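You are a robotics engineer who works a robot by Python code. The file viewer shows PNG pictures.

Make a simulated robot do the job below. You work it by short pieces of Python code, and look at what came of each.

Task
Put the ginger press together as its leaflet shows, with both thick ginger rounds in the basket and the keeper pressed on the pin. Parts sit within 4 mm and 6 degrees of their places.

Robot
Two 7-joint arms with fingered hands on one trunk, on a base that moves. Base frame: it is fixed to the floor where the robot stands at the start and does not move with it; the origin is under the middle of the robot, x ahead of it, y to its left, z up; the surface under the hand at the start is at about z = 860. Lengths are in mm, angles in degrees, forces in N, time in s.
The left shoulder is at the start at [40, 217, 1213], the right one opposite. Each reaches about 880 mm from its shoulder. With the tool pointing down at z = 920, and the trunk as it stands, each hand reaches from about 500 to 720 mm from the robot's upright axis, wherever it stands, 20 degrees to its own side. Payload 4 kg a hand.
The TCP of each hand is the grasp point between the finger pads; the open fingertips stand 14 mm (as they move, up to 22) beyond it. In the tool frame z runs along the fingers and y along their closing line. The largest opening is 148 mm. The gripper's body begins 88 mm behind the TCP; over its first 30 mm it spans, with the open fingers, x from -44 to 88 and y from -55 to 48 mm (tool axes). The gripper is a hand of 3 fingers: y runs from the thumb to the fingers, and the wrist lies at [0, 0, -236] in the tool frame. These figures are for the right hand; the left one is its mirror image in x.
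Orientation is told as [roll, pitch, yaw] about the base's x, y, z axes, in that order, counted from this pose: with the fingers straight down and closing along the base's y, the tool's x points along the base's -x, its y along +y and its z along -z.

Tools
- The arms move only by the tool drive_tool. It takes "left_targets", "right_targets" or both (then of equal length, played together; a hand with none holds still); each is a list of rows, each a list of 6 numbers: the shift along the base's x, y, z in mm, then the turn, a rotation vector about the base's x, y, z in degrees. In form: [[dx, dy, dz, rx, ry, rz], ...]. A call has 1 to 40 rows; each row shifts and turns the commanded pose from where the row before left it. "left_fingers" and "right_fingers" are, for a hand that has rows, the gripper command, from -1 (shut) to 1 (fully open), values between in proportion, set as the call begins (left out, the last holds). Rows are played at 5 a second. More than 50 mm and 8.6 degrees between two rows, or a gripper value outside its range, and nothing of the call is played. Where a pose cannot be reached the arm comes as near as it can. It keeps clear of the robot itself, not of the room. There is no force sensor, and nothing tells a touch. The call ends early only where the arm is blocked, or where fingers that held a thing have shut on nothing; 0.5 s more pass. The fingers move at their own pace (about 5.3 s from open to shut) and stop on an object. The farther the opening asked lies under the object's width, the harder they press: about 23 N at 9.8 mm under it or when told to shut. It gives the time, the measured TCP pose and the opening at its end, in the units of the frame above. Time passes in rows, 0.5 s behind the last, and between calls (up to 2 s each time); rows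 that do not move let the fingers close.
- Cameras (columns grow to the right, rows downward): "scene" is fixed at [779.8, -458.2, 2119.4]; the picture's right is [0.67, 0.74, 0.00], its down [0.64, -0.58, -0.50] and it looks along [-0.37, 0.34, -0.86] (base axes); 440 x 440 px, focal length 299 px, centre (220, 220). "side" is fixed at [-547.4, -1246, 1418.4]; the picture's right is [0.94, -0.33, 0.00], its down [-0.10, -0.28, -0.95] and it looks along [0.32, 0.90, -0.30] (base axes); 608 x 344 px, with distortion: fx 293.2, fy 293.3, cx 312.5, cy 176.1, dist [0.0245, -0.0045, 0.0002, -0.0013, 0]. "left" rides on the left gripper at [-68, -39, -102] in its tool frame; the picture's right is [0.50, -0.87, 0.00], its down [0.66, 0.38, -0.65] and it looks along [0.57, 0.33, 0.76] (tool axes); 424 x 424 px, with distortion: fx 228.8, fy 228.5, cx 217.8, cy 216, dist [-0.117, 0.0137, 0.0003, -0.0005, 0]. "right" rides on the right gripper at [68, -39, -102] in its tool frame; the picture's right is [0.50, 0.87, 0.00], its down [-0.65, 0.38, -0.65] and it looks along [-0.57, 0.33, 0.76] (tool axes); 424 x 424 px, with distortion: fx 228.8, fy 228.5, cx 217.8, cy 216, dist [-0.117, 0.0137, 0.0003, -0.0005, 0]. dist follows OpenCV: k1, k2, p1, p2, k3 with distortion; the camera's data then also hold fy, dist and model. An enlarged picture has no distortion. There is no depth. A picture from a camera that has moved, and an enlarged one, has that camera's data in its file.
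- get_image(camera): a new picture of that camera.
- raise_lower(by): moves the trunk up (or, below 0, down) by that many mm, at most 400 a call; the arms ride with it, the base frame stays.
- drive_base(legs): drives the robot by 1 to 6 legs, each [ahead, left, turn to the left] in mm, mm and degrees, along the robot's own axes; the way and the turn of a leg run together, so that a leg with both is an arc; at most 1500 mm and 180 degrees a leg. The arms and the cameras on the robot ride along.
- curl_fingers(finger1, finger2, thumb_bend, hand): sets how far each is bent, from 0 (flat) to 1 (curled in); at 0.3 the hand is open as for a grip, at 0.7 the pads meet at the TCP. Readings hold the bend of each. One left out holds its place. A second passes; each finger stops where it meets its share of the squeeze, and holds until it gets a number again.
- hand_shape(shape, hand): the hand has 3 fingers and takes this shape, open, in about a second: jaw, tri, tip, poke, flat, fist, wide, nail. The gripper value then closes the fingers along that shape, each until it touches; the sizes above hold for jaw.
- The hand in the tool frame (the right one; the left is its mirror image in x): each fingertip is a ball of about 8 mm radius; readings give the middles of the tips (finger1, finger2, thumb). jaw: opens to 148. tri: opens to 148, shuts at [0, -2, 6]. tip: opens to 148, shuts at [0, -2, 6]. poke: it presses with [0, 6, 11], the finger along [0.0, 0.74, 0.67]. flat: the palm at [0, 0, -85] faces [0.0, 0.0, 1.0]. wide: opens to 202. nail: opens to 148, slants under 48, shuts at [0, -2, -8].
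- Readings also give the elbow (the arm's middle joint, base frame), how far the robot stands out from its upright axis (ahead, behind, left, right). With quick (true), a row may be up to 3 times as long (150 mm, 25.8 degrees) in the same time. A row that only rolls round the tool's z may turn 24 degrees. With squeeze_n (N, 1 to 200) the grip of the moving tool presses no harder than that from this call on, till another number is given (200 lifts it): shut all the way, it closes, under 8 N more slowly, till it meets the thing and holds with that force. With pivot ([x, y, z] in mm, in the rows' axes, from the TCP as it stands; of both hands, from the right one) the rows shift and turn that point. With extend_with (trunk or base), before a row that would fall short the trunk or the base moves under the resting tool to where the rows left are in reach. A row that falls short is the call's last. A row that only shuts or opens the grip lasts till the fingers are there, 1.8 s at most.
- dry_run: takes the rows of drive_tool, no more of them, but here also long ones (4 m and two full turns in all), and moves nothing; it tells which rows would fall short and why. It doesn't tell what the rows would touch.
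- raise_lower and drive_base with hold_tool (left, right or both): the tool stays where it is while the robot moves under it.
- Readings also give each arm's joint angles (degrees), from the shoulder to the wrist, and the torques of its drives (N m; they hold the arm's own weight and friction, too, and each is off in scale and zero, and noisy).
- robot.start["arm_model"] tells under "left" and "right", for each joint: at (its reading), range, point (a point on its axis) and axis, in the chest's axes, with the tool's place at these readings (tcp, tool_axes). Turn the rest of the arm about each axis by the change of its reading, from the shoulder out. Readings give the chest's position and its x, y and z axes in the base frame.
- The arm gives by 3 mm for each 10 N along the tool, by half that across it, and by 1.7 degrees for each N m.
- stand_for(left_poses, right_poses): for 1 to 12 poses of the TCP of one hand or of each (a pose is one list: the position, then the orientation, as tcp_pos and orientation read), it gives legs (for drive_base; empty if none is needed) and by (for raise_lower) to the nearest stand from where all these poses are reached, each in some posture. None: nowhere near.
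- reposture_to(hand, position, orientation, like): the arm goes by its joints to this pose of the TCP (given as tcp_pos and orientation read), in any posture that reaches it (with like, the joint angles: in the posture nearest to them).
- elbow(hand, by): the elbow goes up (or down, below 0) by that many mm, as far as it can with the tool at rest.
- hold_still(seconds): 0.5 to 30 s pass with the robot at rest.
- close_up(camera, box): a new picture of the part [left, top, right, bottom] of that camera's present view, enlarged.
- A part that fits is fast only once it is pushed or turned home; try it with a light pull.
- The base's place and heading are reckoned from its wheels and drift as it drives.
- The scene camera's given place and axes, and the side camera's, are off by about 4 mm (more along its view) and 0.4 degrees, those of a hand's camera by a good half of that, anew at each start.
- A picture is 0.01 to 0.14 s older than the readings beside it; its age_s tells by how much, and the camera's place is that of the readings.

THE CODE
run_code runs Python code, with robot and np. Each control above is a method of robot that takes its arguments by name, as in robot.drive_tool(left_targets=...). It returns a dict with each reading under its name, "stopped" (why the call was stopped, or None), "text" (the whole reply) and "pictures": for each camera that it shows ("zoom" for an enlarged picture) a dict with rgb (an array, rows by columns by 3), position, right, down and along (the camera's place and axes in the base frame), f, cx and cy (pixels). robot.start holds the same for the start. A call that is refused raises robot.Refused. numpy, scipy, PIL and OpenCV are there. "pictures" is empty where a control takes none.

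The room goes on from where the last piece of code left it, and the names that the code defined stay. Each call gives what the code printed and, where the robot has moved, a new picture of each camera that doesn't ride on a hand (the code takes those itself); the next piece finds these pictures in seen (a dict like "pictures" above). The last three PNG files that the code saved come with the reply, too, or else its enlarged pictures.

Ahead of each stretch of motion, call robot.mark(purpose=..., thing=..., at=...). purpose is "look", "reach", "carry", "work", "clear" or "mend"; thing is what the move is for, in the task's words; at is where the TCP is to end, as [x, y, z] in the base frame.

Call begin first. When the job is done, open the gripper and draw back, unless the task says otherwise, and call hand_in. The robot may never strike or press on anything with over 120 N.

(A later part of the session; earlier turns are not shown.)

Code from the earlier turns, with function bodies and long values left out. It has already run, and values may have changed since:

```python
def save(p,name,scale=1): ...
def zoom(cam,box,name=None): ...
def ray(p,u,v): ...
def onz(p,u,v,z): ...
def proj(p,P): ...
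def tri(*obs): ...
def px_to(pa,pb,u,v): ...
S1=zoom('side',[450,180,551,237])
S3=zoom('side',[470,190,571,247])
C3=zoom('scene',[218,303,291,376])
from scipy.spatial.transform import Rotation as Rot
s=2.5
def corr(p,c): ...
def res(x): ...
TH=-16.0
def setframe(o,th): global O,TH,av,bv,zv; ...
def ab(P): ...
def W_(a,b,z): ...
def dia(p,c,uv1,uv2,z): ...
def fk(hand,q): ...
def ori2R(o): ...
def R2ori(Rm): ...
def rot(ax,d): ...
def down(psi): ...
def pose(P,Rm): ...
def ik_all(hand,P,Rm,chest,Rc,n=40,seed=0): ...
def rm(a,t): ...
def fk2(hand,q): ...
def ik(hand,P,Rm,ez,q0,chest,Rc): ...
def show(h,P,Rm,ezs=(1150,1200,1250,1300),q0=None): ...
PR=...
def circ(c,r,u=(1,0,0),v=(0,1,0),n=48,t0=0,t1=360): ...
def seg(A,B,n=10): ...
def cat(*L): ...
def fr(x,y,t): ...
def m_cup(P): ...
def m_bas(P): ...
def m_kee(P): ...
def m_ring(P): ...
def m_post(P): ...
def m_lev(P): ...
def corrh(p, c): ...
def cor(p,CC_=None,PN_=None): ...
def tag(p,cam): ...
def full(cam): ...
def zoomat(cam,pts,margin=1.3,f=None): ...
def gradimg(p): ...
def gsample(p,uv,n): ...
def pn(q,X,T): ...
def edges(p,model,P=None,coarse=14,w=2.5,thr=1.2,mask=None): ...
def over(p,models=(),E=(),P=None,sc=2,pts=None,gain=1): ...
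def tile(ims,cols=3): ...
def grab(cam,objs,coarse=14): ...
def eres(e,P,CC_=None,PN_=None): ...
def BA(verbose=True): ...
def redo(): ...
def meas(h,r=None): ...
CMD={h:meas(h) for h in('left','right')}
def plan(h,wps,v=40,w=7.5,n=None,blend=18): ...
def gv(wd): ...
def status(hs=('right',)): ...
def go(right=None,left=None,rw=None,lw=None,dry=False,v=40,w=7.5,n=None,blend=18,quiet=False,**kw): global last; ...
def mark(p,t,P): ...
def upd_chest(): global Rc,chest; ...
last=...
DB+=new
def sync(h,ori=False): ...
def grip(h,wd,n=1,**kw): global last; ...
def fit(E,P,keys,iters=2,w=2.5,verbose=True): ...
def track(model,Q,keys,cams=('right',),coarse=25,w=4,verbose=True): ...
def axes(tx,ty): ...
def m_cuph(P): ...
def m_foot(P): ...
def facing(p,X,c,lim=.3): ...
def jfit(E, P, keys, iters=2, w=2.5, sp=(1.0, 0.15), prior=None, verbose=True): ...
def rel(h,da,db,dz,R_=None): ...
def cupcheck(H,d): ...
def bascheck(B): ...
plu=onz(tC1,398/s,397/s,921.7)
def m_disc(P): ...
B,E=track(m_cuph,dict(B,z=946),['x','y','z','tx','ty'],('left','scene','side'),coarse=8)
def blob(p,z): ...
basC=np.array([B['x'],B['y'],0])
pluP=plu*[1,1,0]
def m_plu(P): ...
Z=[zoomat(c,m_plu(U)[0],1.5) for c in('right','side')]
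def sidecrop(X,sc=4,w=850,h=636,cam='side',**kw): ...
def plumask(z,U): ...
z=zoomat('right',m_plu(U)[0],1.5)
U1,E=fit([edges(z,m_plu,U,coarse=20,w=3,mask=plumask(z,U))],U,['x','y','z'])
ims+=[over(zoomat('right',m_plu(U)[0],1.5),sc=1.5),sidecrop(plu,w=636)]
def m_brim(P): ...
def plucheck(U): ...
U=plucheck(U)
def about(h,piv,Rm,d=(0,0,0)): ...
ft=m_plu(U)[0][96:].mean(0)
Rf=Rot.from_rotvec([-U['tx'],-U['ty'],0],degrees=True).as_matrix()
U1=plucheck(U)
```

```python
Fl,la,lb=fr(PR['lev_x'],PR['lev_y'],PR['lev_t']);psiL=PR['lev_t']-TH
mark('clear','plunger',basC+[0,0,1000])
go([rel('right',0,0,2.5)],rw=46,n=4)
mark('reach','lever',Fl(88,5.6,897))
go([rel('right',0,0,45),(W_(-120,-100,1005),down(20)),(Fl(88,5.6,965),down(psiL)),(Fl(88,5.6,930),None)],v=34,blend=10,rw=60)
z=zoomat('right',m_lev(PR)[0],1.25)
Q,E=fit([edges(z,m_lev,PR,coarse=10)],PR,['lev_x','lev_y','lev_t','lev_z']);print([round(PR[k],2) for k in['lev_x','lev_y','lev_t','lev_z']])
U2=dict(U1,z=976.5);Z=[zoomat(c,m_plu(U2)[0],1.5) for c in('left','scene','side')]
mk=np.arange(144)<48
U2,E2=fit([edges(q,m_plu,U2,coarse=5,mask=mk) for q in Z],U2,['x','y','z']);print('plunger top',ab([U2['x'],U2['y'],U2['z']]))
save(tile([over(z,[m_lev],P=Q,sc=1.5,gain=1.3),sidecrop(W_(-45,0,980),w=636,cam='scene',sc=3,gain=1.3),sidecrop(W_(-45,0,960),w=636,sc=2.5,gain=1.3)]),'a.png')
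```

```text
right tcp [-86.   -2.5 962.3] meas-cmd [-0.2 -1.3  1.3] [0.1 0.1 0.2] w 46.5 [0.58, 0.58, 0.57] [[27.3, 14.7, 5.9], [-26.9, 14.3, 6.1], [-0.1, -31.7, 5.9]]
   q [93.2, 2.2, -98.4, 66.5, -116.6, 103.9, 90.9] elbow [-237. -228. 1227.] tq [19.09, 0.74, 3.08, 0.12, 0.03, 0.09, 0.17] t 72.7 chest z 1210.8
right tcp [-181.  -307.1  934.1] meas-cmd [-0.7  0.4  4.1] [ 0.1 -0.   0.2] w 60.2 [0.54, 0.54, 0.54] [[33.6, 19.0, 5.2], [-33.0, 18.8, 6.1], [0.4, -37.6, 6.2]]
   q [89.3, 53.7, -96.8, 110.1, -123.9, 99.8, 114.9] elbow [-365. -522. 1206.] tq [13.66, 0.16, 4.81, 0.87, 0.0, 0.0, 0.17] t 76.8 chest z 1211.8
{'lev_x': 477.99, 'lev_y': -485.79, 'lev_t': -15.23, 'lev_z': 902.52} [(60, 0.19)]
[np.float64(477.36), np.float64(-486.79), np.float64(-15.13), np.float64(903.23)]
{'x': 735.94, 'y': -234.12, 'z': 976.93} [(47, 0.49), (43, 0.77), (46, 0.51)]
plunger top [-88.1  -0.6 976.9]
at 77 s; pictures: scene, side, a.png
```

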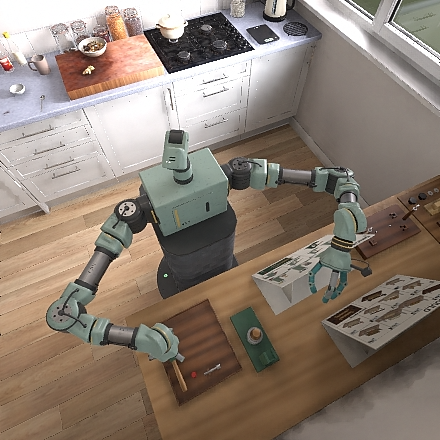

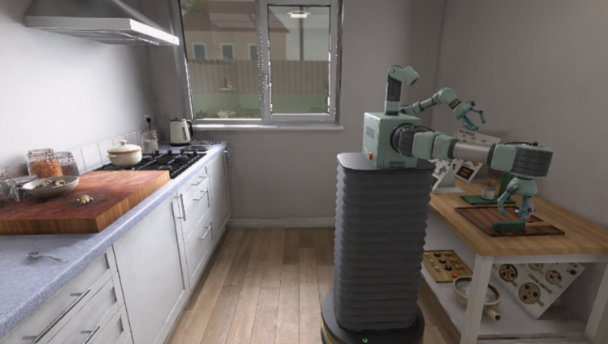

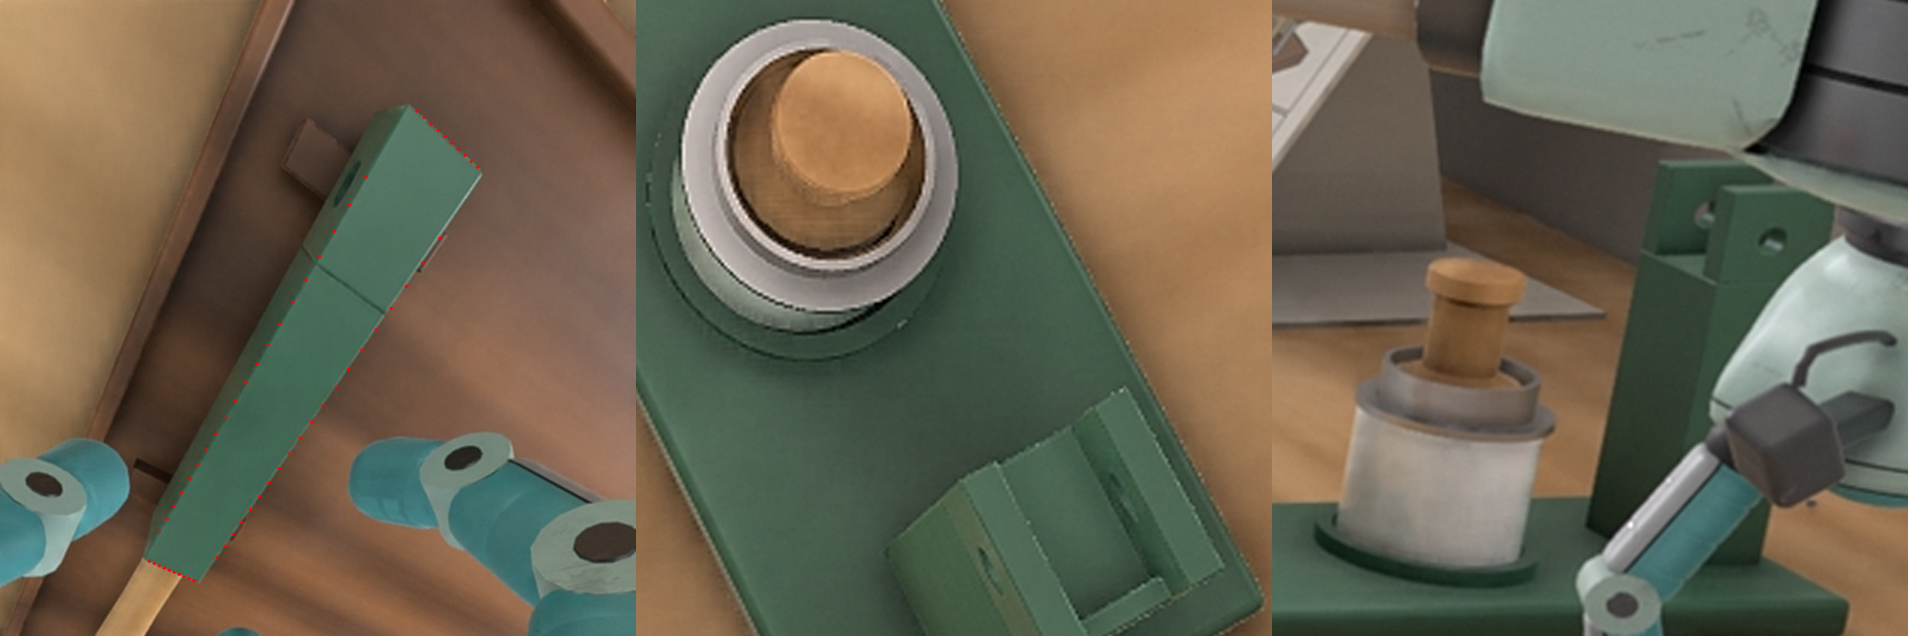

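```python
def levF(P):
    Rm=Rot.from_euler('ZYX',[P['lt'],P['lp'],P['lr']],degrees=True).as_matrix();o=np.array([P['lx'],P['ly'],P['lz']])
    return (lambda A,B_,Z:o+Rm@np.array([A,B_,Z])),Rm
def m_lev6(P):
    F,Rm=levF(P);l,w,h=P['lev_l'],P['lev_w'],P['lh']
    return cat(seg(F(0,-w,0),F(l,-w,0),20),seg(F(0,w,0),F(l,w,0),20),seg(F(0,-w,0),F(0,w,0),10),seg(F(l,-w,0),F(l,w,0),10),
      *[x for g in(-1,1) for x in (seg(F(0,g*w,-h),F(l,g*w,-h),20),seg(F(0,g*w,0),F(0,g*w,-h),10),seg(F(l,g*w,0),F(l,g*w,-h),10),circ(F(P['hs'],g*w,-P['hd']),P['hr'],Rm[:,0],Rm[:,2],20))])
def levmask(z,P):
    F,Rm=levF(P);sd=(cor(z)['position']-F(0,0,0))@Rm[:,1];mk=np.ones(180,bool);mk[60:120]=sd<-12;mk[120:]=sd>12;return mk
LV=dict(PR,lx=PR['lev_x'],ly=PR['lev_y'],lz=PR['lev_z'],lt=PR['lev_t'],lp=0,lr=0,lh=26,hs=13.5,hd=13,hr=4.7)
ps=[DB[9]['p'],DB[14]['p'],tag(S1,'side'),tag(S3,'side')]
LV,E=fit([edges(p,m_lev6,LV,coarse=0,w=3.5,mask=levmask(p,LV)) for p in ps],LV,['lx','ly','lz','lh','hs','hd','hr'])
zc=zoomat('scene',[W_(0,0,990)]);zsd=zoomat('side',[W_(0,0,990)])
tC3=cor(tag(C3,'scene'))
for zt in (985,992,1000):print('back wall top',zt,[ab(onz(tC3,u/s,v/s,zt)) for u,v in[(846,833),(856,850)]])
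pf=DB[20]['p']
save(tile([over(ps[1],[m_lev6],P=LV,sc=2,gain=1.4),over(pf,sc=2,gain=1.5,pts=np.vstack([seg(W_(-17.9,-18,978.5),W_(-17.9,18,978.5))[0],seg(W_(-17.9,11.1,978.5),W_(12,11.1,978.5))[0]]))]),'a.png')
go([(Fl(88,5.6,896),None)],v=16)
z=zoomat('right',m_lev(PR)[0],1.25)
Q,E=fit([edges(z,m_lev,PR,coarse=10)],PR,['lev_x','lev_y','lev_t','lev_z'])
if np.hypot(Q['lev_x']-PR['lev_x'],Q['lev_y']-PR['lev_y'])<3 and len(E[0]['idx'])>45:
    grip('right',8,squeeze_n=16)
z=zoomat('right',m_lev(PR)[0],1.25)
Q,E=fit([edges(z,m_lev,PR,coarse=10)],PR,['lev_x','lev_y','lev_t','lev_z'])
save(tile([over(z,[m_lev],P=Q,sc=1.5,gain=1.3),sidecrop(Fl(80,0,900),sc=3,gain=1.3)]),'b.png')
```

```text
{'lx': 477.28, 'ly': -486.71, 'lz': 903.18, 'lh': 27.74, 'hs': 14.58, 'hd': 13.8, 'hr': 4.62} [(115, 0.25), (116, 0.13), (112, 0.14), (113, 0.25)]
back wall top 985 [array([ 13.6,  10.9, 985. ]), array([ 17.7,  11. , 985. ])]
back wall top 992 [array([ 13.7,   9.5, 992. ]), array([ 17.7,   9.7, 992. ])]
back wall top 1000 [array([  13.7,    8. , 1000. ]), array([  17.7,    8.2, 1000. ])]
right tcp [-181.2 -307.8  897.6] meas-cmd [-0.9 -0.3  1.6] [ 0.1 -0.   0.2] w 60.2 [0.54, 0.54, 0.54] [[33.6, 19.0, 5.2], [-33.0, 18.8, 6.1], [0.4, -37.6, 6.2]]
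   q [84.8, 53.1, -97.1, 108.7, -126.0, 96.0, 116.4] elbow [-363. -516. 1186.] tq [13.39, 0.84, 5.01, 1.02, 0.02, -0.09, 0.11] t 78.3 chest z 1211.8
{'lev_x': 477.79, 'lev_y': -486.87, 'lev_t': -15.18, 'lev_z': 904.21} [(58, 0.12)]
right tcp [-181.2 -306.4  896.9] meas-cmd [-0.9  1.1  0.9] [ 0.  -0.   0.2] w 24.7 [0.69, 0.69, 0.63] [[8.8, 9.8, 2.4], [-8.9, 9.7, 2.1], [0.4, -20.9, 5.5]]
   q [84.7, 53.1, -97.2, 108.8, -126.1, 95.9, 116.5] elbow [-360. -518. 1186.] tq [14.37, 1.42, 5.04, 1.14, 0.12, -0.02, 0.1] t 79.9 chest z 1211.8
{'lev_x': 478.04, 'lev_y': -486.73, 'lev_t': -15.5, 'lev_z': 903.78} [(58, 0.13)]
at 80 s; pictures: scene, side, a.png, b.png
```

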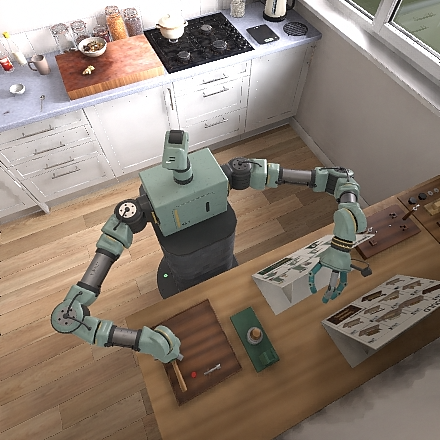

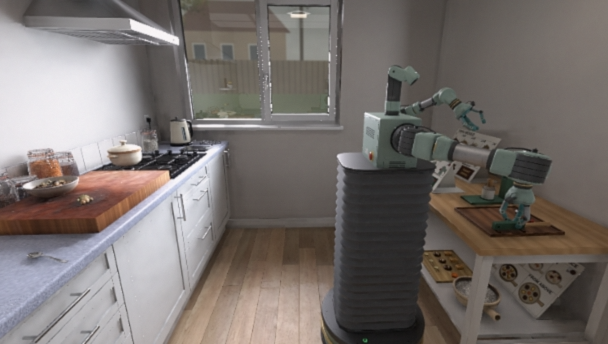

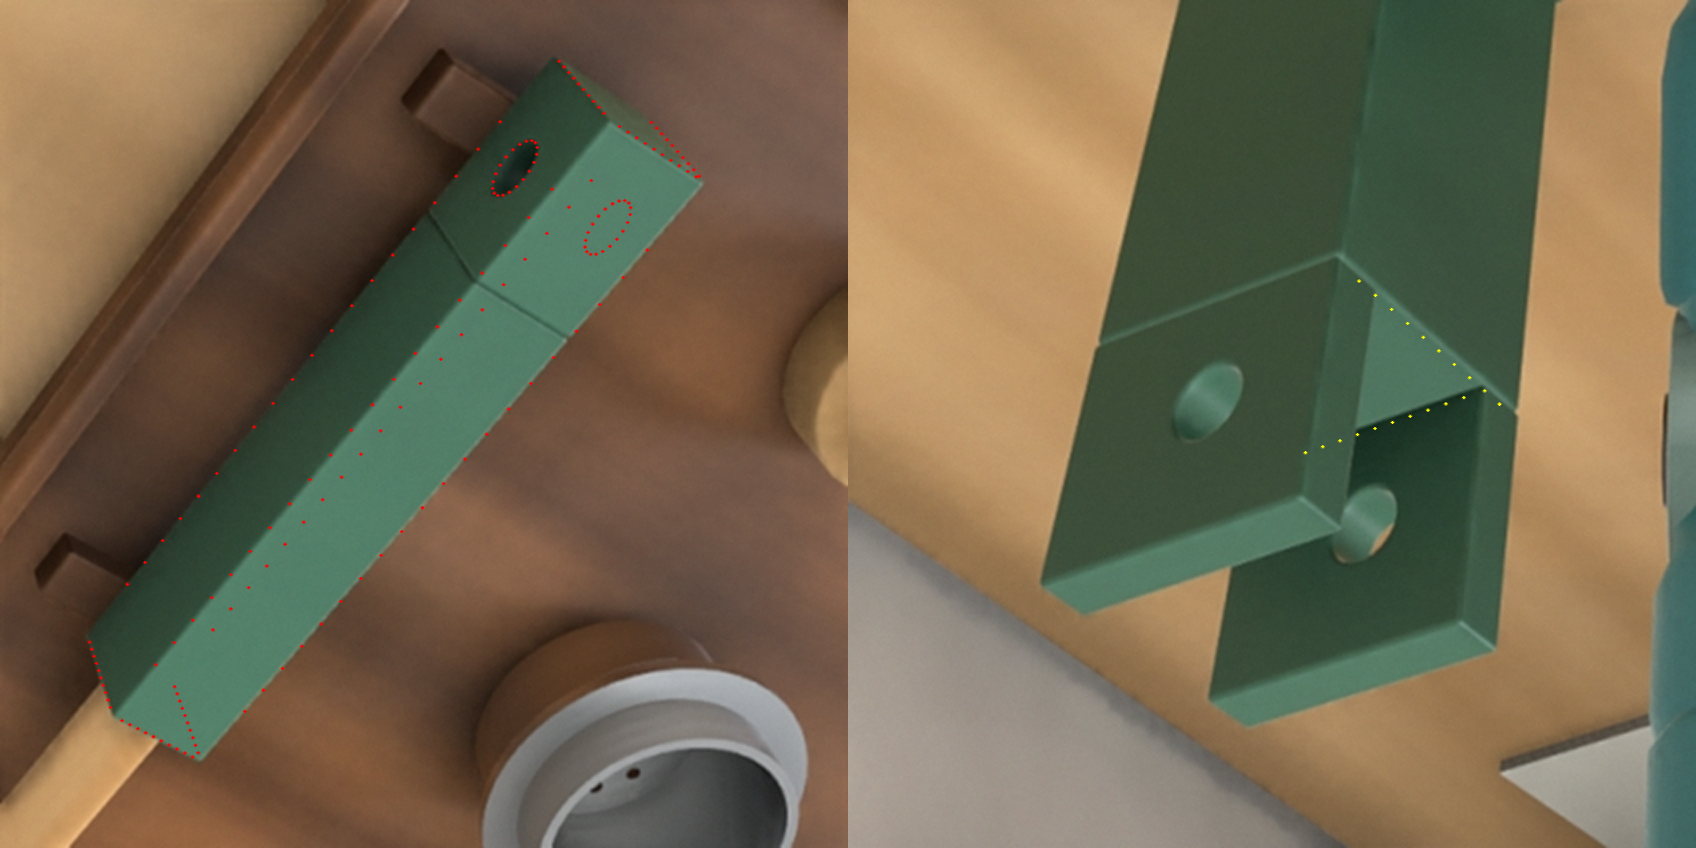

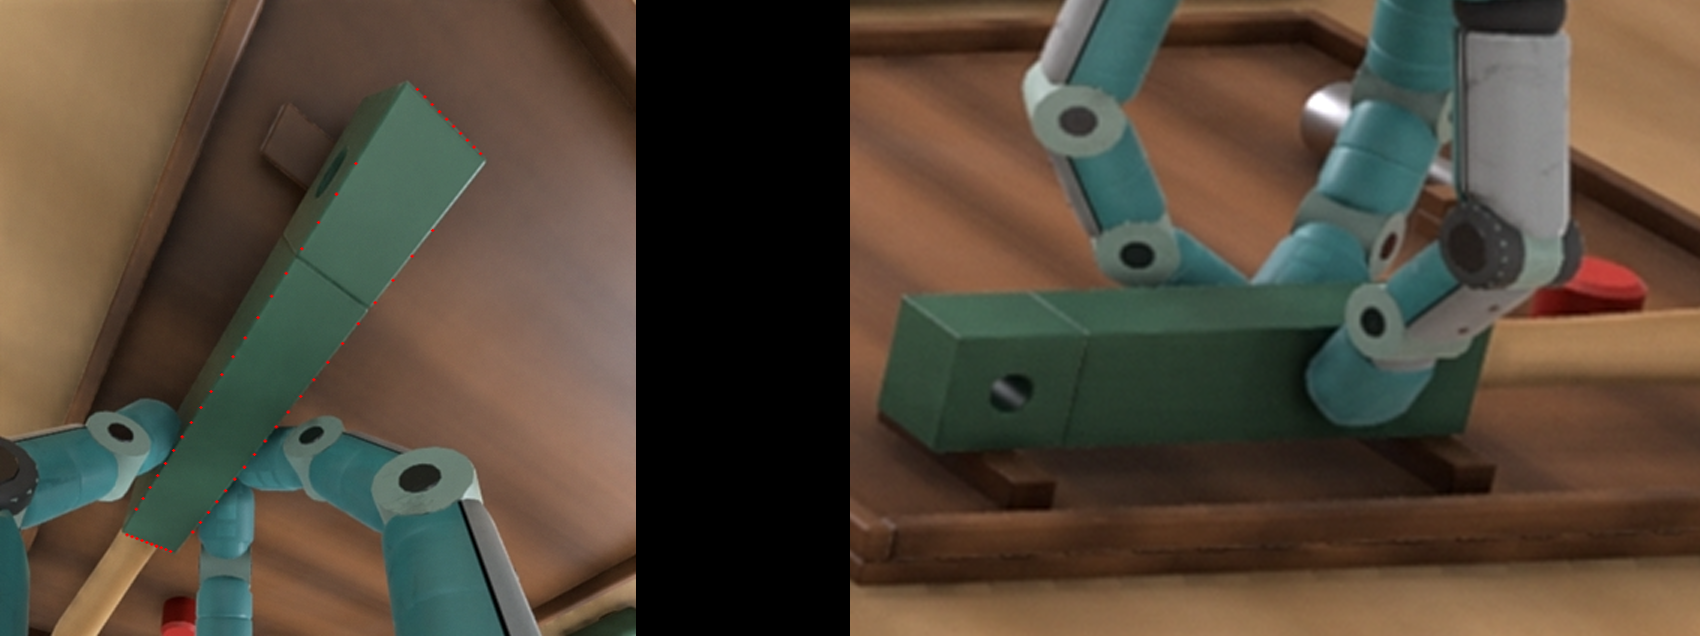

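```python
mark('carry','lever',W_(-75.5,-5,998))
P1=meas('right')[0]
go([rel('right',0,0,22)],v=11)
d=meas('right')[0]-P1
LV.update(lx=Q['lev_x']+d[0],ly=Q['lev_y']+d[1],lz=Q['lev_z']+d[2],lt=Q['lev_t'])
Z=[zoomat(c,m_lev6(LV)[0],1.25) for c in('right','side')]
L6=['lx','ly','lz','lt','lp','lr']
LV,E=fit([edges(z,m_lev6,LV,coarse=8,w=6,mask=levmask(z,LV)) for z in Z],LV,L6,iters=3)
save(tile([over(Z[0],[m_lev6],P=LV,sc=1.5,gain=1.3),sidecrop(Fl(100,0,920),sc=2.5,w=1200,gain=1.3,models=[m_lev6],P=LV)]),'b.png')
```

```text
right tcp [-182.1 -308.7  918.9] meas-cmd [-1.8 -1.2  0.9] [0.2 0.  0.1] w 25.3 [0.7, 0.69, 0.62] [[8.8, 7.7, 2.0], [-10.3, 8.8, 1.9], [0.0, -22.0, 5.9]]
   q [87.2, 53.7, -96.5, 109.8, -124.9, 98.5, 115.4] elbow [-366. -522. 1199.] tq [15.65, -0.29, 6.0, 0.64, 0.09, 0.09, 0.07] t 81.2 chest z 1211.7
{'lx': 476.81, 'ly': -488.24, 'lz': 926.43, 'lt': -15.25, 'lp': 1.1, 'lr': 1.84} [(95, 0.63), (106, 0.27)]
at 81 s; pictures: scene, side
```

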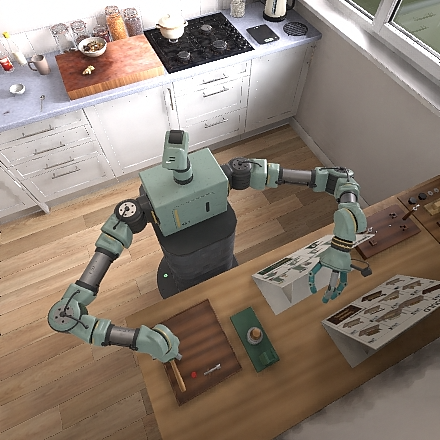

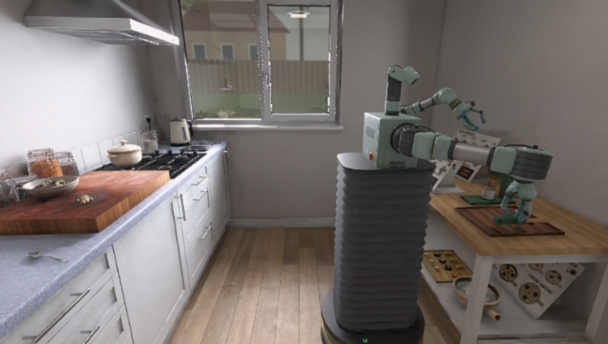

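```python
def inhand(h,o,Rm):
    P_,R_=meas(h);return R_.T@(o-P_),R_.T@Rm
def handfor(ih,o,Rm):
    R_=Rm@ih[1].T;return o-R_@ih[0],R_
def levpred(LV):
    P_,R_=meas('right');o=P_+R_@ihL[0];e=Rot.from_matrix(R_@ihL[1]).as_euler('ZYX',degrees=True)
    return dict(LV,lx=o[0],ly=o[1],lz=o[2],lt=e[0],lp=e[1],lr=e[2])
F,Rm=levF(LV);ihL=inhand('right',F(0,0,0),Rm)
RL=rot(zv,TH+180)
hp=handfor(ihL,W_(10,0,1005.3+38),RL)
wps=[rel('right',0,5,50,down(12)),(W_(-160,-250,1040),down(55)),(W_(-115,-130,1052),down(115)),(hp[0]+[0,0,14],rot(zv,-3)@hp[1]),hp]
go(wps,dry=True,w=8.2)
go(wps,w=8.2,blend=10)
LV=levpred(LV)
Z=[zoomat(c,np.vstack([m_lev6(LV)[0],m_post(PR)[0]]),1.15) for c in('right','left','side','scene')]
save(tile([over(z,[m_lev6],P=LV,sc=2,gain=1.4,pts=m_post(PR)[0]) for z in Z[:2]]),'a.png')
save(tile([over(z,[m_lev6],P=LV,sc=1.8,gain=1.3,pts=m_post(PR)[0]) for z in Z[2:]],1),'b.png')
```

```text
24 rows every row is in reach
right fingertips at the last pose, as now bent (base frame): [[751.0, -252.0, 1036.0], [733.0, -247.0, 1036.0], [750.0, -221.0, 1033.0]]
right tcp [ -76.5   -4.9 1037.6] meas-cmd [-0.1  1.1  0.4] [-0.1 -0.1 -0. ] w 24.7 [0.69, 0.69, 0.62] [[9.2, 8.0, 2.6], [-11.1, 8.0, 3.4], [0.0, -22.0, 5.9]]
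   q [104.5, 3.3, -104.5, 65.4, -100.5, 99.8, -61.9] elbow [-247. -236. 1297.] tq [21.43, 2.32, 4.75, -1.1, 0.08, -0.09, 0.18] t 87.3 chest z 1210.7
at 87 s; pictures: scene, side, a.png, b.png
```

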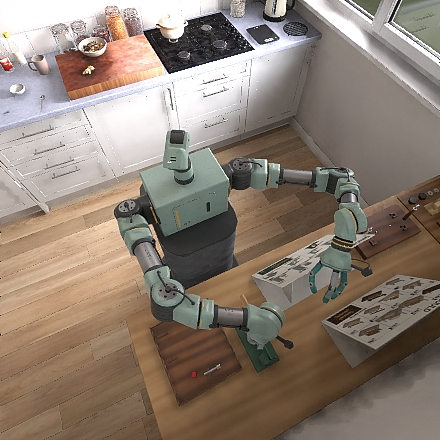

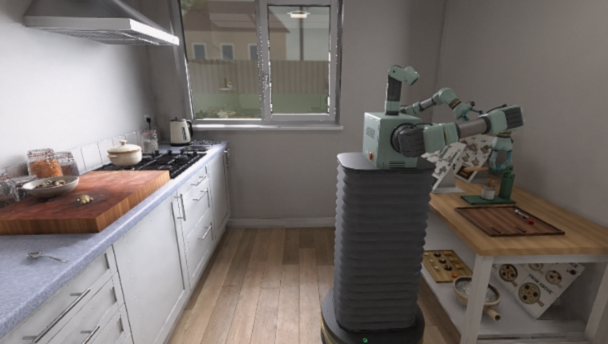

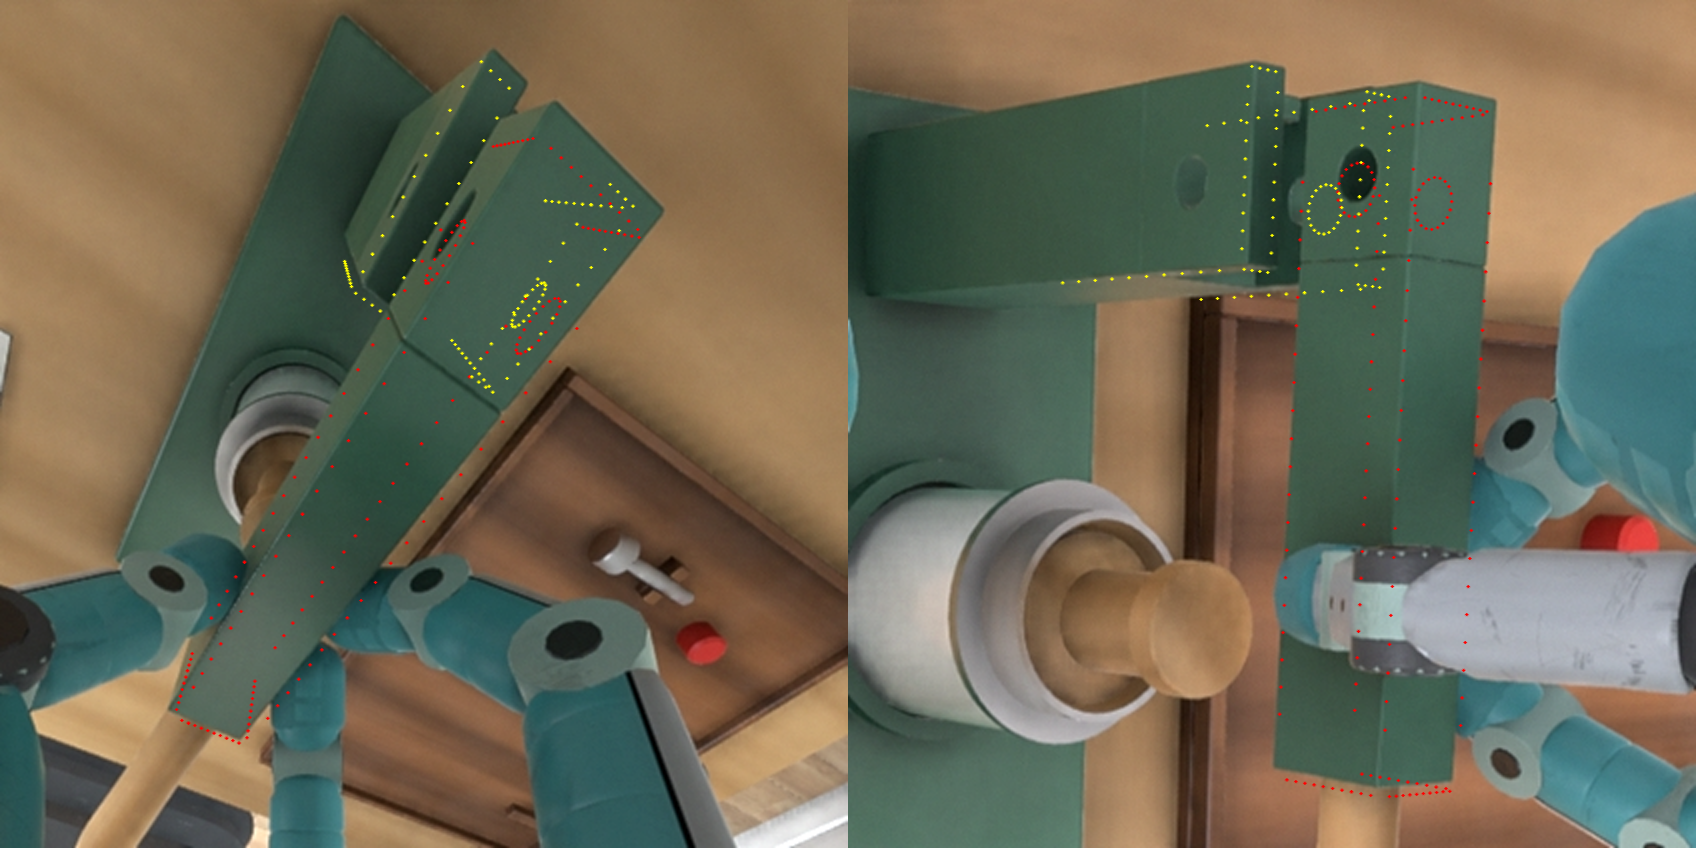

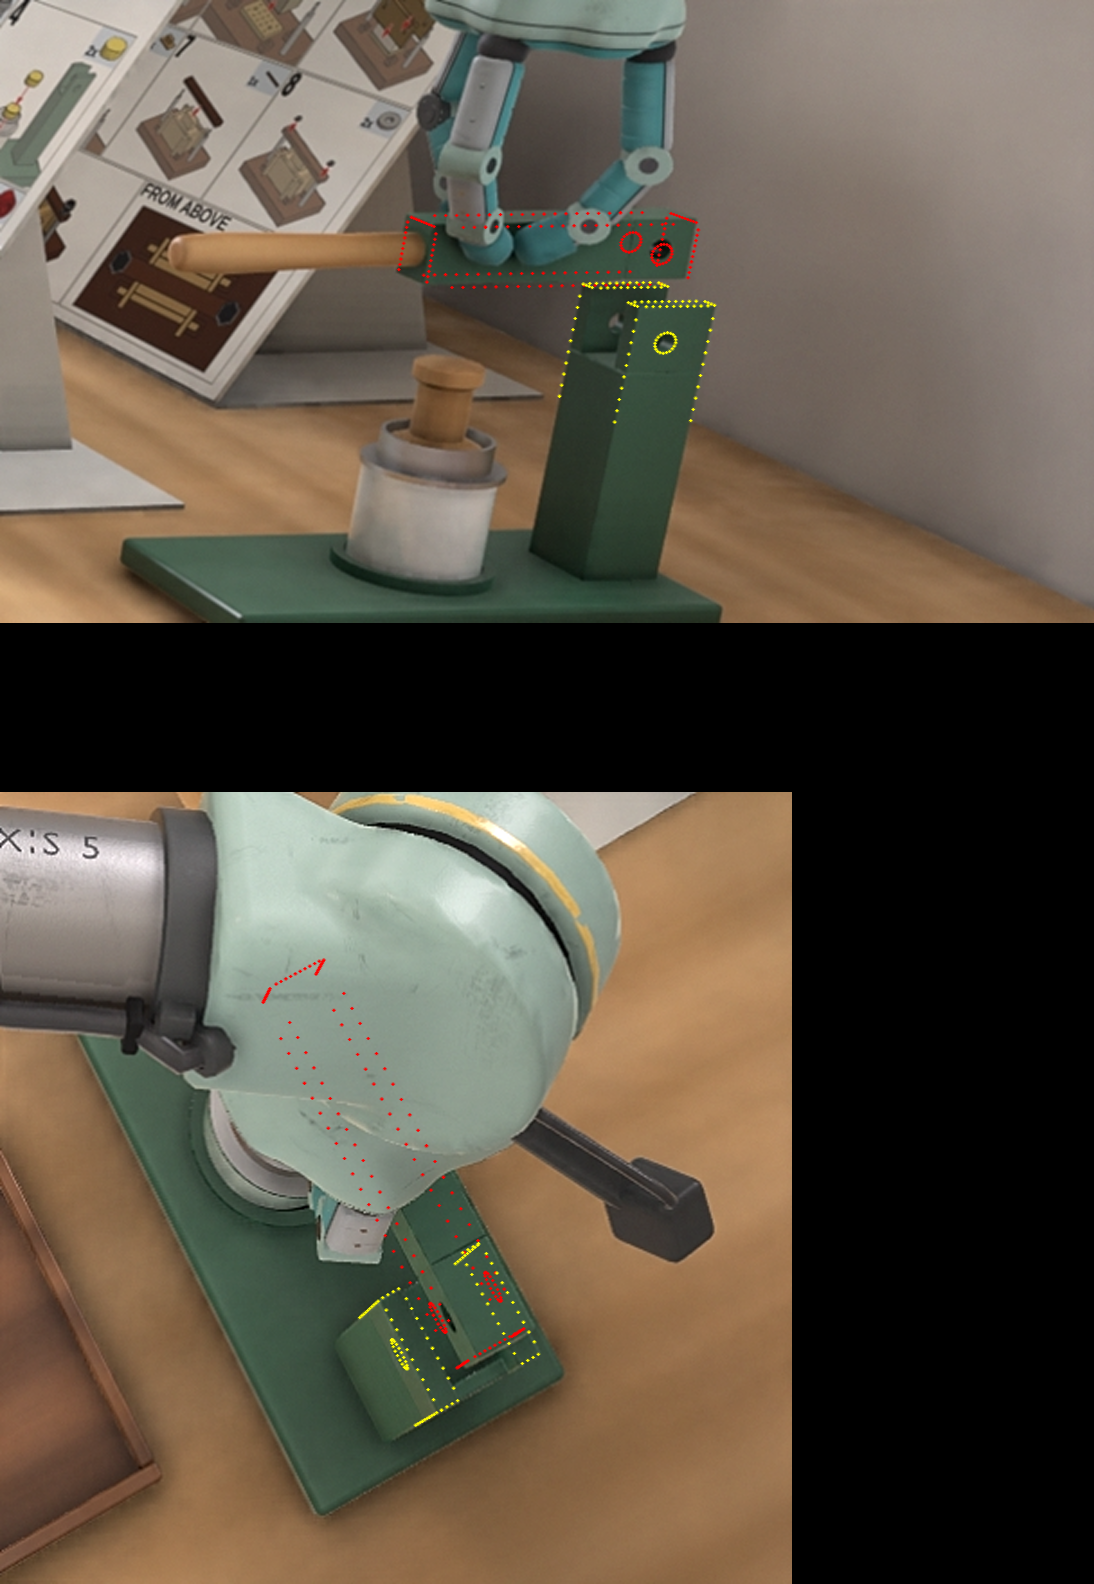

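```python
PR['slot_z']=977.6
def m_post2(P):
    F,a,b=fr(P['st_x'],P['st_y'],P['st_t']);A,B_,Z,S=P['post_a'],P['post_b'],P['post_z'],P['slot_b']
    L=[seg(F(-A,y,Z),F(A,y,Z)) for y in(-B_,-S,S,B_)]+[seg(F(x,g*S,Z),F(x,g*B_,Z),5) for x in(-A,A) for g in(-1,1)]
    L+=[seg(F(x,y,Z),F(x,y,Z-125),20) for x in(-A,A) for y in(-B_,B_)]+[circ(F(P['hole_a'],y,P['hole_z']),P['hole_r'],a,zv,20) for y in(-B_,B_)]
    L+=[seg(F(x,y,Z),F(x,y,Z-22),5) for x in(-A,A) for y in(-S,S)]
    return cat(*L)
def boxes(P,lever=True):
    F,a,b=fr(P['st_x'],P['st_y'],P['st_t']);Rs=np.array([a,b,zv]).T;A,B_,Z,S=P['post_a'],P['post_b'],P['post_z'],P['slot_b']
    bx=[(F(0,0,0),Rs,[-A,-B_,877],[A,B_,977.6]),(F(0,0,0),Rs,[-A,-B_,877],[A,-S,Z]),(F(0,0,0),Rs,[-A,S,877],[A,B_,Z])]
    if lever and 'lx' in P:
        G,Rm=levF(P);bx.append((G(0,0,0),Rm,[0,-P['lev_w'],-P['lh']],[P['lev_l'],P['lev_w'],0]))
    return bx
def finger_pts(h):
    P_,R_=meas(h);out=[]
    for t in np.array(last[h+'_fingertips']):
        r=np.hypot(t[0],t[1]);u=np.array([t[0]/r,t[1]/r,0]);k=np.interp(r,[8,20,48,82],[47,56,69,71]);j=np.interp(r,[8,48,82],[r+14,r+11,r-1])
        ch=[t,u*j+[0,0,-9],u*k+[0,0,-38],u*40+[0,0,-85]]
        for A,B_ in zip(ch,ch[1:]):out+=[A+(B_-A)*x for x in np.linspace(0,1,8)]
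    return P_+np.array(out)@R_.T
def vis(p,X,P,lever=True,fing=('right','left')):
    o=cor(p)['position'];ok=np.ones(len(X),bool)
    for c,Rm,lo,hi in boxes(P,lever):
        ol=Rm.T@(o-c);d=(X-o)@Rm;d[np.abs(d)<1e-9]=1e-9
        t1=(np.array(lo)+.3-ol)/d;t2=(np.array(hi)-.3-ol)/d
        tn=np.minimum(t1,t2).max(1);tf=np.maximum(t1,t2).min(1);ok&=~((tn<tf)&(tn<1)&(tf>0))
    if 'fp' not in p:p['fp']=np.vstack([finger_pts(h) for h in fing])
    d=X-o;Ln=np.linalg.norm(d,axis=1);d=d/Ln[:,None];f=p['fp']-o;t=d@f.T
    ok&=~(((f*f).sum(1)[None]-t*t<11.5**2)&(t<Ln[:,None])&(t>0)).any(1)
    uv=proj(cor(p),X);Hh,Ww=p['rgb'].shape[:2]
    return ok&(uv[:,0]>3)&(uv[:,1]>3)&(uv[:,0]<Ww-3)&(uv[:,1]<Hh-3)
def vedges(z,m,P,coarse=12,w=3.5,extra=None):
    hand=z['cam'] in('left','right');mk=vis(z,m(P)[0],P)
    if extra is not None:mk&=extra
    return edges(z,m,P,coarse=coarse if hand else min(coarse,3),w=w if hand else 2.5,mask=mk)
def levreport(LV):
    F,Rm=levF(LV);print('hole',ab(F(LV['hs'],0,-LV['hd'])),'want',[round(PR['hole_a'],1),0,round(PR['hole_z'],1)],'yaw',round((LV['lt']-TH)%360-180,2),'pitch',round(LV['lp'],2),'roll',round(LV['lr'],2),'underside at plunger',ab(F(100,0,-LV['lh'])))
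def levcheck(LV,Z=None,coarse=22,cams=('right','left','side','scene')):
    Z=Z or [zoomat(c,np.vstack([m_lev6(LV)[0],m_post(PR)[0]]),1.15) for c in cams];E=[]
    for z in Z:
        E.append(vedges(z,m_post2,LV,min(coarse,12)))
        E.append(vedges(z,m_lev6,LV,coarse,w=6,extra=ab(m_lev6(LV)[0])[:,0]>-35 if z['cam']=='scene' else None))
    LV,E=jfit(E,LV,L6,iters=1,w=5,sp=(1.5,.2),verbose=False)
    E=[vedges(e['p'],e['model'],LV,0,3) for e in E];LV,E=jfit(E,LV,L6,iters=2,sp=(1.5,.2))
    levreport(LV)
    save(tile([over(z,sc=2,gain=1.4,pts=np.vstack([m(LV)[0][vis(z,m(LV)[0],LV)] for m in(m_post2,m_lev6)])) for z in Z[:2]]),'a.png')
    return LV,E
LV,E=levcheck(LV,Z)
```

```text
{'lx': 832.48, 'ly': -256.95, 'lz': 1044.97, 'lt': 163.61, 'lp': 0.49, 'lr': 0.83} [('right', 78, 0.23), ('right', 110, 0.26), ('left', 106, 0.25), ('left', 105, 0.35), ('side', 129, 0.5), ('side', 80, 0.31), ('scene', 124, 0.87), ('scene', 68, 0.63)] [('left', [-0.43, 0.84, -0.04, 0.11, -0.09, -0.12]), ('right', [-1.13, 1.45, -1.14, 0.06, 0.1, 0.02])]
hole [  -3.4    3.6 1031. ] want [np.float64(-1.9), 0, np.float64(991.5)] yaw -0.62 pitch 0.49 roll 0.83 underside at plunger [ -88.7    4.3 1016.4]
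at 87 s; pictures: a.png
```

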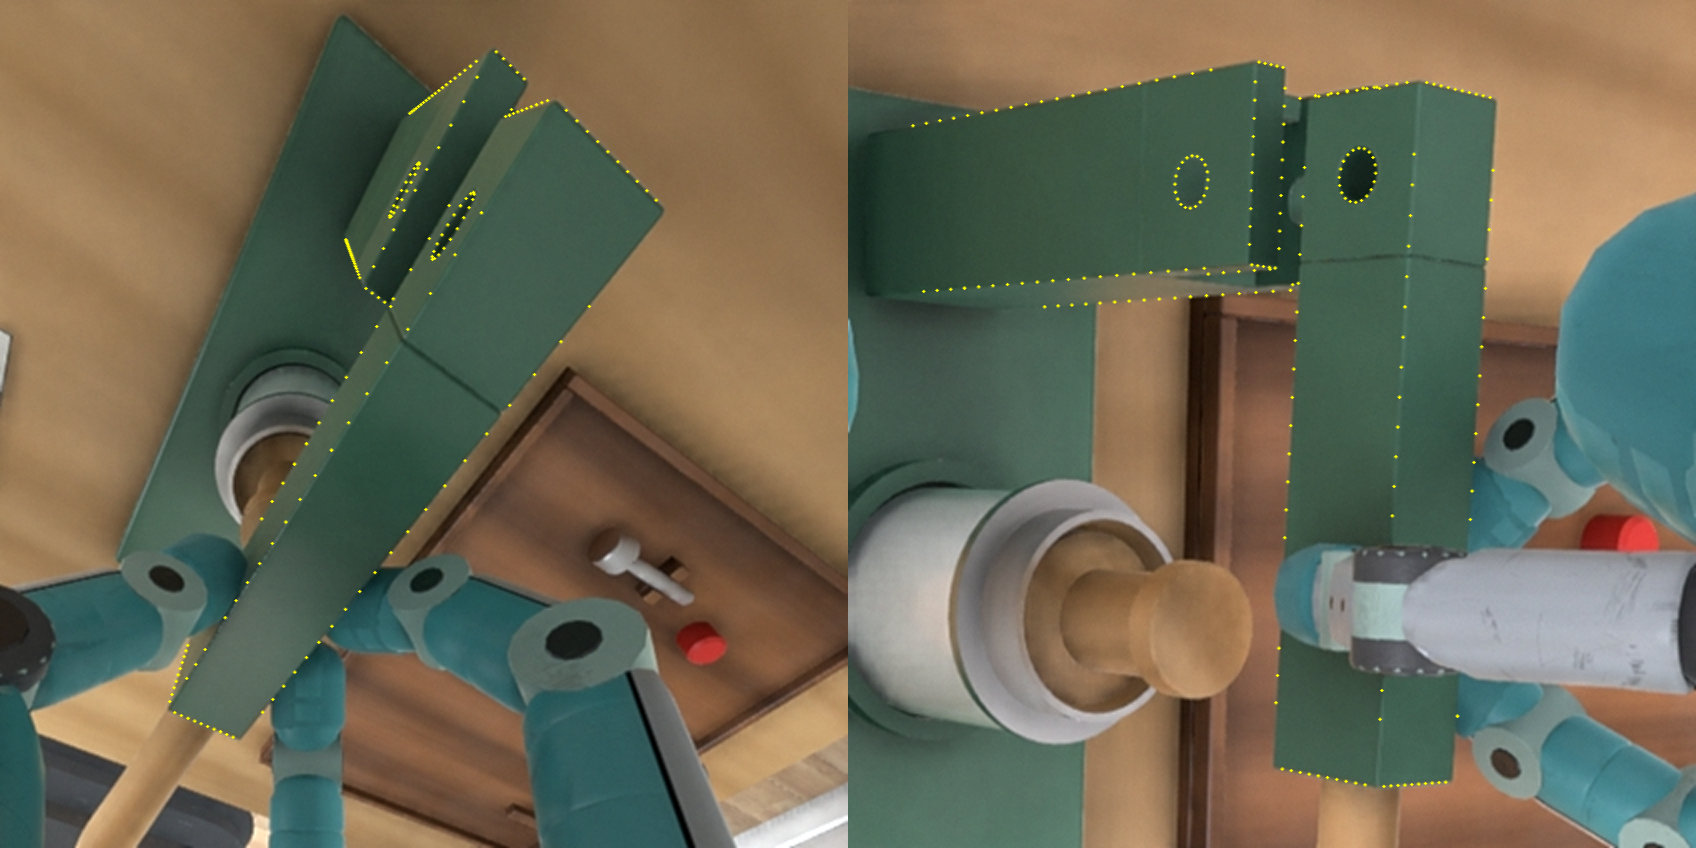

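```python
DBpost=[e for e in E if e['model'] is m_post2]
def levmove(LV,tgt,**kw):
    F,Rm=levF(LV);hole=F(LV['hs'],0,-LV['hd'])
    return about('right',hole,RL@Rm.T,W_(*tgt)-hole)
def levset(LV):
    global ihL
    F,Rm=levF(LV);ihL=inhand('right',F(0,0,0),Rm)
levset(LV)
go([levmove(LV,(-3.5,0,1024.5))],v=4,w=1)
LV,E=levcheck(levpred(LV));DBpost+=[e for e in E if e['model'] is m_post2 and e['p']['cam']=='right']
F,Rm=levF(LV);hl=ab(F(LV['hs'],0,-LV['hd']))
if abs(hl[1])<.8:
    levset(LV)
    go([levmove(LV,(-3.5,0,1020)),levmove(LV,(-3.3,0,996))],v=7,w=1,blend=0)
    LV,E=levcheck(levpred(LV));DBpost+=[e for e in E if e['model'] is m_post2 and e['p']['cam']=='right']
```

```text
right tcp [ -77.4  -10.1 1032.2] meas-cmd [-1.   0.3  1. ] [-0.3  0.1  0.3] w 24.7 [0.69, 0.69, 0.62] [[9.2, 8.0, 2.6], [-11.1, 8.0, 3.4], [0.0, -22.0, 5.9]]
   q [103.8, 4.4, -104.3, 66.2, -100.2, 99.2, -62.8] elbow [-246. -242. 1290.] tq [20.79, 1.74, 5.22, -1.02, 0.12, -0.13, 0.22] t 88.4 chest z 1210.7
{'lx': 830.56, 'ly': -261.06, 'lz': 1038.94, 'lt': 164.5, 'lp': -0.11, 'lr': 0.21} [('right', 81, 0.24), ('right', 114, 0.27), ('left', 110, 0.25), ('left', 105, 0.35), ('side', 101, 0.25), ('side', 86, 0.44), ('scene', 133, 0.87), ('scene', 74, 0.86)] [('left', [-0.48, 0.92, 0.12, 0.1, -0.08, -0.11]), ('right', [-0.73, 0.66, 0.13, 0.11, 0.12, 0.01])]
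hole [  -4.3   -1.  1025.2] want [np.float64(-1.9), 0, np.float64(991.5)] yaw 0.27 pitch -0.11 roll 0.21 underside at plunger [ -89.7   -1.4 1011.4]
at 88 s; pictures: scene, side, a.png
```

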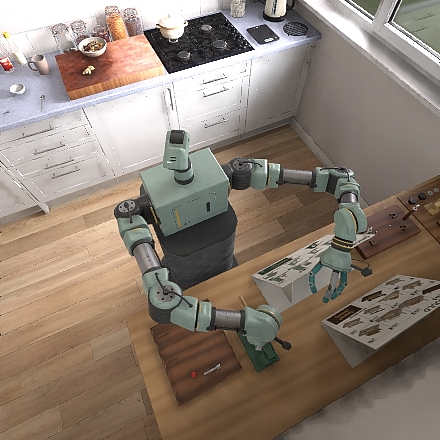

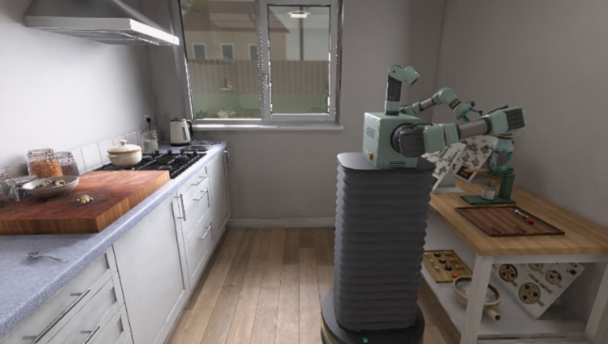

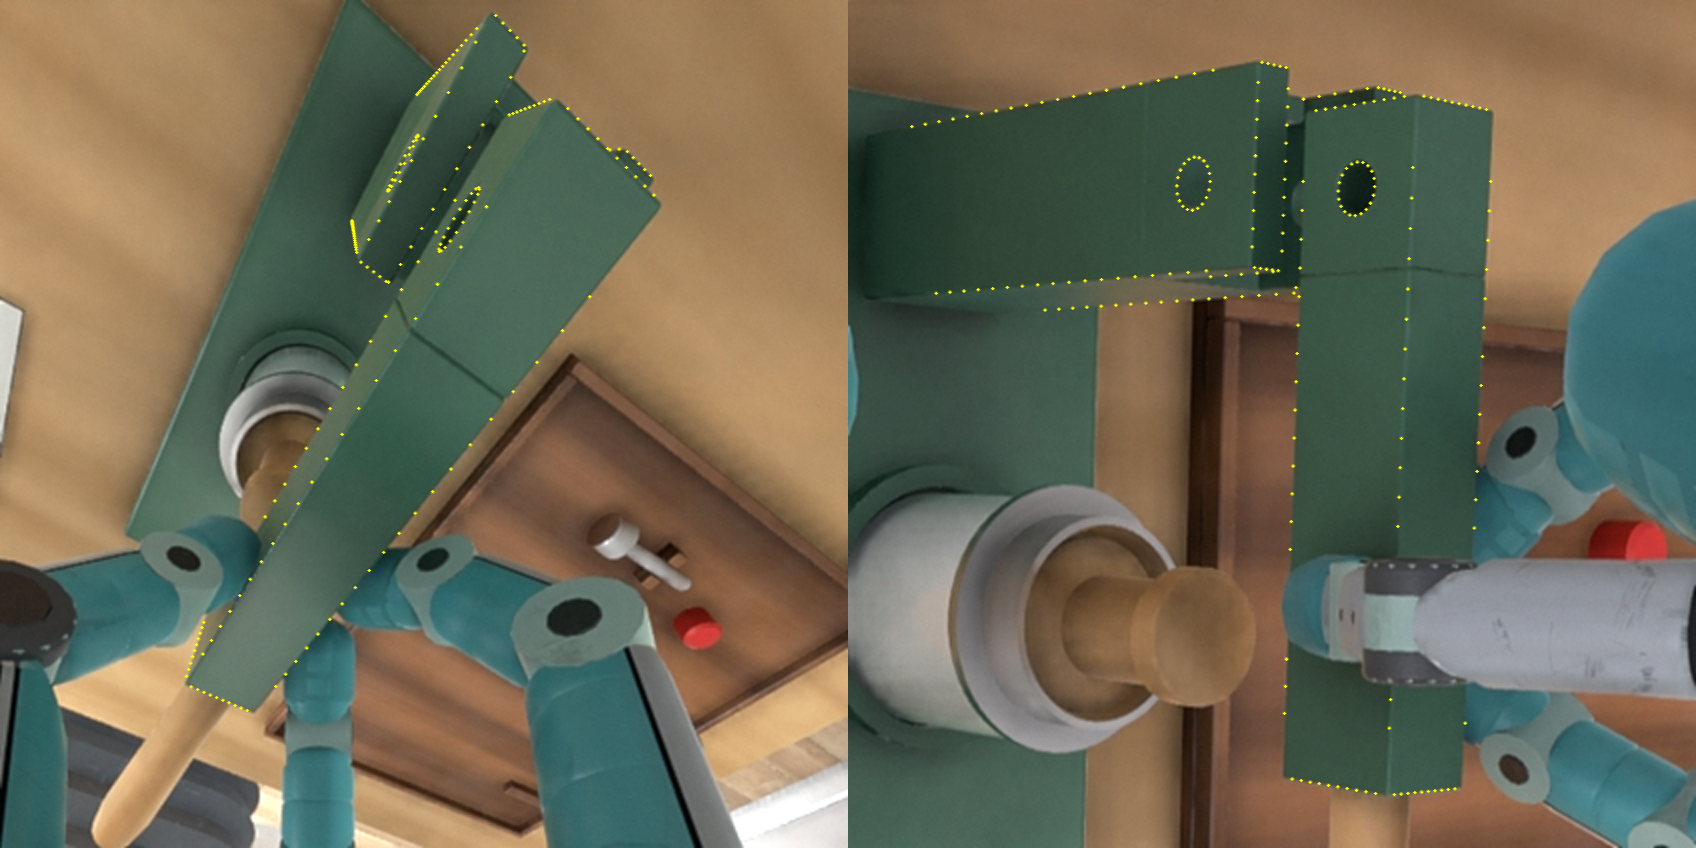

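```python
levset(LV)
go([rel('right',.5,.9,-2),rel('right',.6,1.0,-8)],v=3,blend=0)
LV,E=levcheck(levpred(LV),coarse=12);DBpost+=[e for e in E if e['model'] is m_post2 and e['p']['cam']=='right']
F,Rm=levF(LV);hl=ab(F(LV['hs'],0,-LV['hd']))
if hl[2]<1020 and abs(LV['lp'])<1.2:
    levset(LV)
    go([rel('right',-3-hl[0],-hl[1],995-hl[2])],v=8)
    LV,E=levcheck(levpred(LV),coarse=12);DBpost+=[e for e in E if e['model'] is m_post2 and e['p']['cam']=='right']
```

```text
right tcp [ -76.9   -8.7 1026.1] meas-cmd [-1.1  0.7  2.9] [-0.3  0.   0.2] w 24.7 [0.69, 0.69, 0.62] [[9.2, 8.0, 2.6], [-11.1, 8.0, 3.4], [0.0, -22.0, 5.9]]
   q [103.1, 4.3, -104.5, 66.0, -100.4, 98.6, -62.6] elbow [-246. -241. 1288.] tq [20.49, 1.5, 4.65, -1.39, 0.17, -0.16, 0.16] t 89.7 chest z 1210.7
{'lx': 831.43, 'ly': -261.05, 'lz': 1032.23, 'lt': 164.54, 'lp': -0.05, 'lr': 0.1} [('right', 77, 0.24), ('right', 112, 0.27), ('left', 110, 0.24), ('left', 100, 0.37), ('side', 100, 0.37), ('side', 81, 0.26), ('scene', 137, 0.87), ('scene', 73, 0.63)] [('left', [-0.55, 0.74, -0.3, 0.1, -0.09, -0.1]), ('right', [-0.61, 1.09, -0.5, 0.05, 0.13, 0.04])]
hole [  -3.5   -0.7 1018.4] want [np.float64(-1.9), 0, np.float64(991.5)] yaw 0.31 pitch -0.05 roll 0.1 underside at plunger [ -88.9   -1.2 1004.6]
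right tcp [ -75.4   -8.8 1000.7] meas-cmd [-0.1 -0.1  0.9] [-0.3  0.1  0.1] w 24.7 [0.69, 0.69, 0.62] [[9.2, 8.0, 2.6], [-11.1, 8.0, 3.4], [0.0, -22.0, 5.9]]
   q [100.8, 4.4, -104.9, 66.6, -101.4, 96.3, -61.0] elbow [-242. -244. 1272.] tq [20.99, 1.57, 5.05, -1.18, 0.08, -0.12, 0.18] t 91.1 chest z 1210.7
{'lx': 831.58, 'ly': -261.31, 'lz': 1007.92, 'lt': 164.41, 'lp': -0.27, 'lr': -0.01} [('right', 115, 0.26), ('right', 92, 0.26), ('left', 131, 0.25), ('left', 70, 0.26), ('side', 98, 0.37), ('side', 51, 0.24), ('scene', 155, 0.75), ('scene', 44, 0.36)] [('left', [-0.74, 0.33, -0.29, 0.13, -0.08, -0.07]), ('right', [-1.14, 1.01, -1.0, 0.16, 0.04, -0.03])]
hole [ -3.3  -0.8 994.2] want [np.float64(-1.9), 0, np.float64(991.5)] yaw 0.17 pitch -0.27 roll -0.01 underside at plunger [-88.8  -1.1 980.6]
at 91 s; pictures: scene, side, a.png
```

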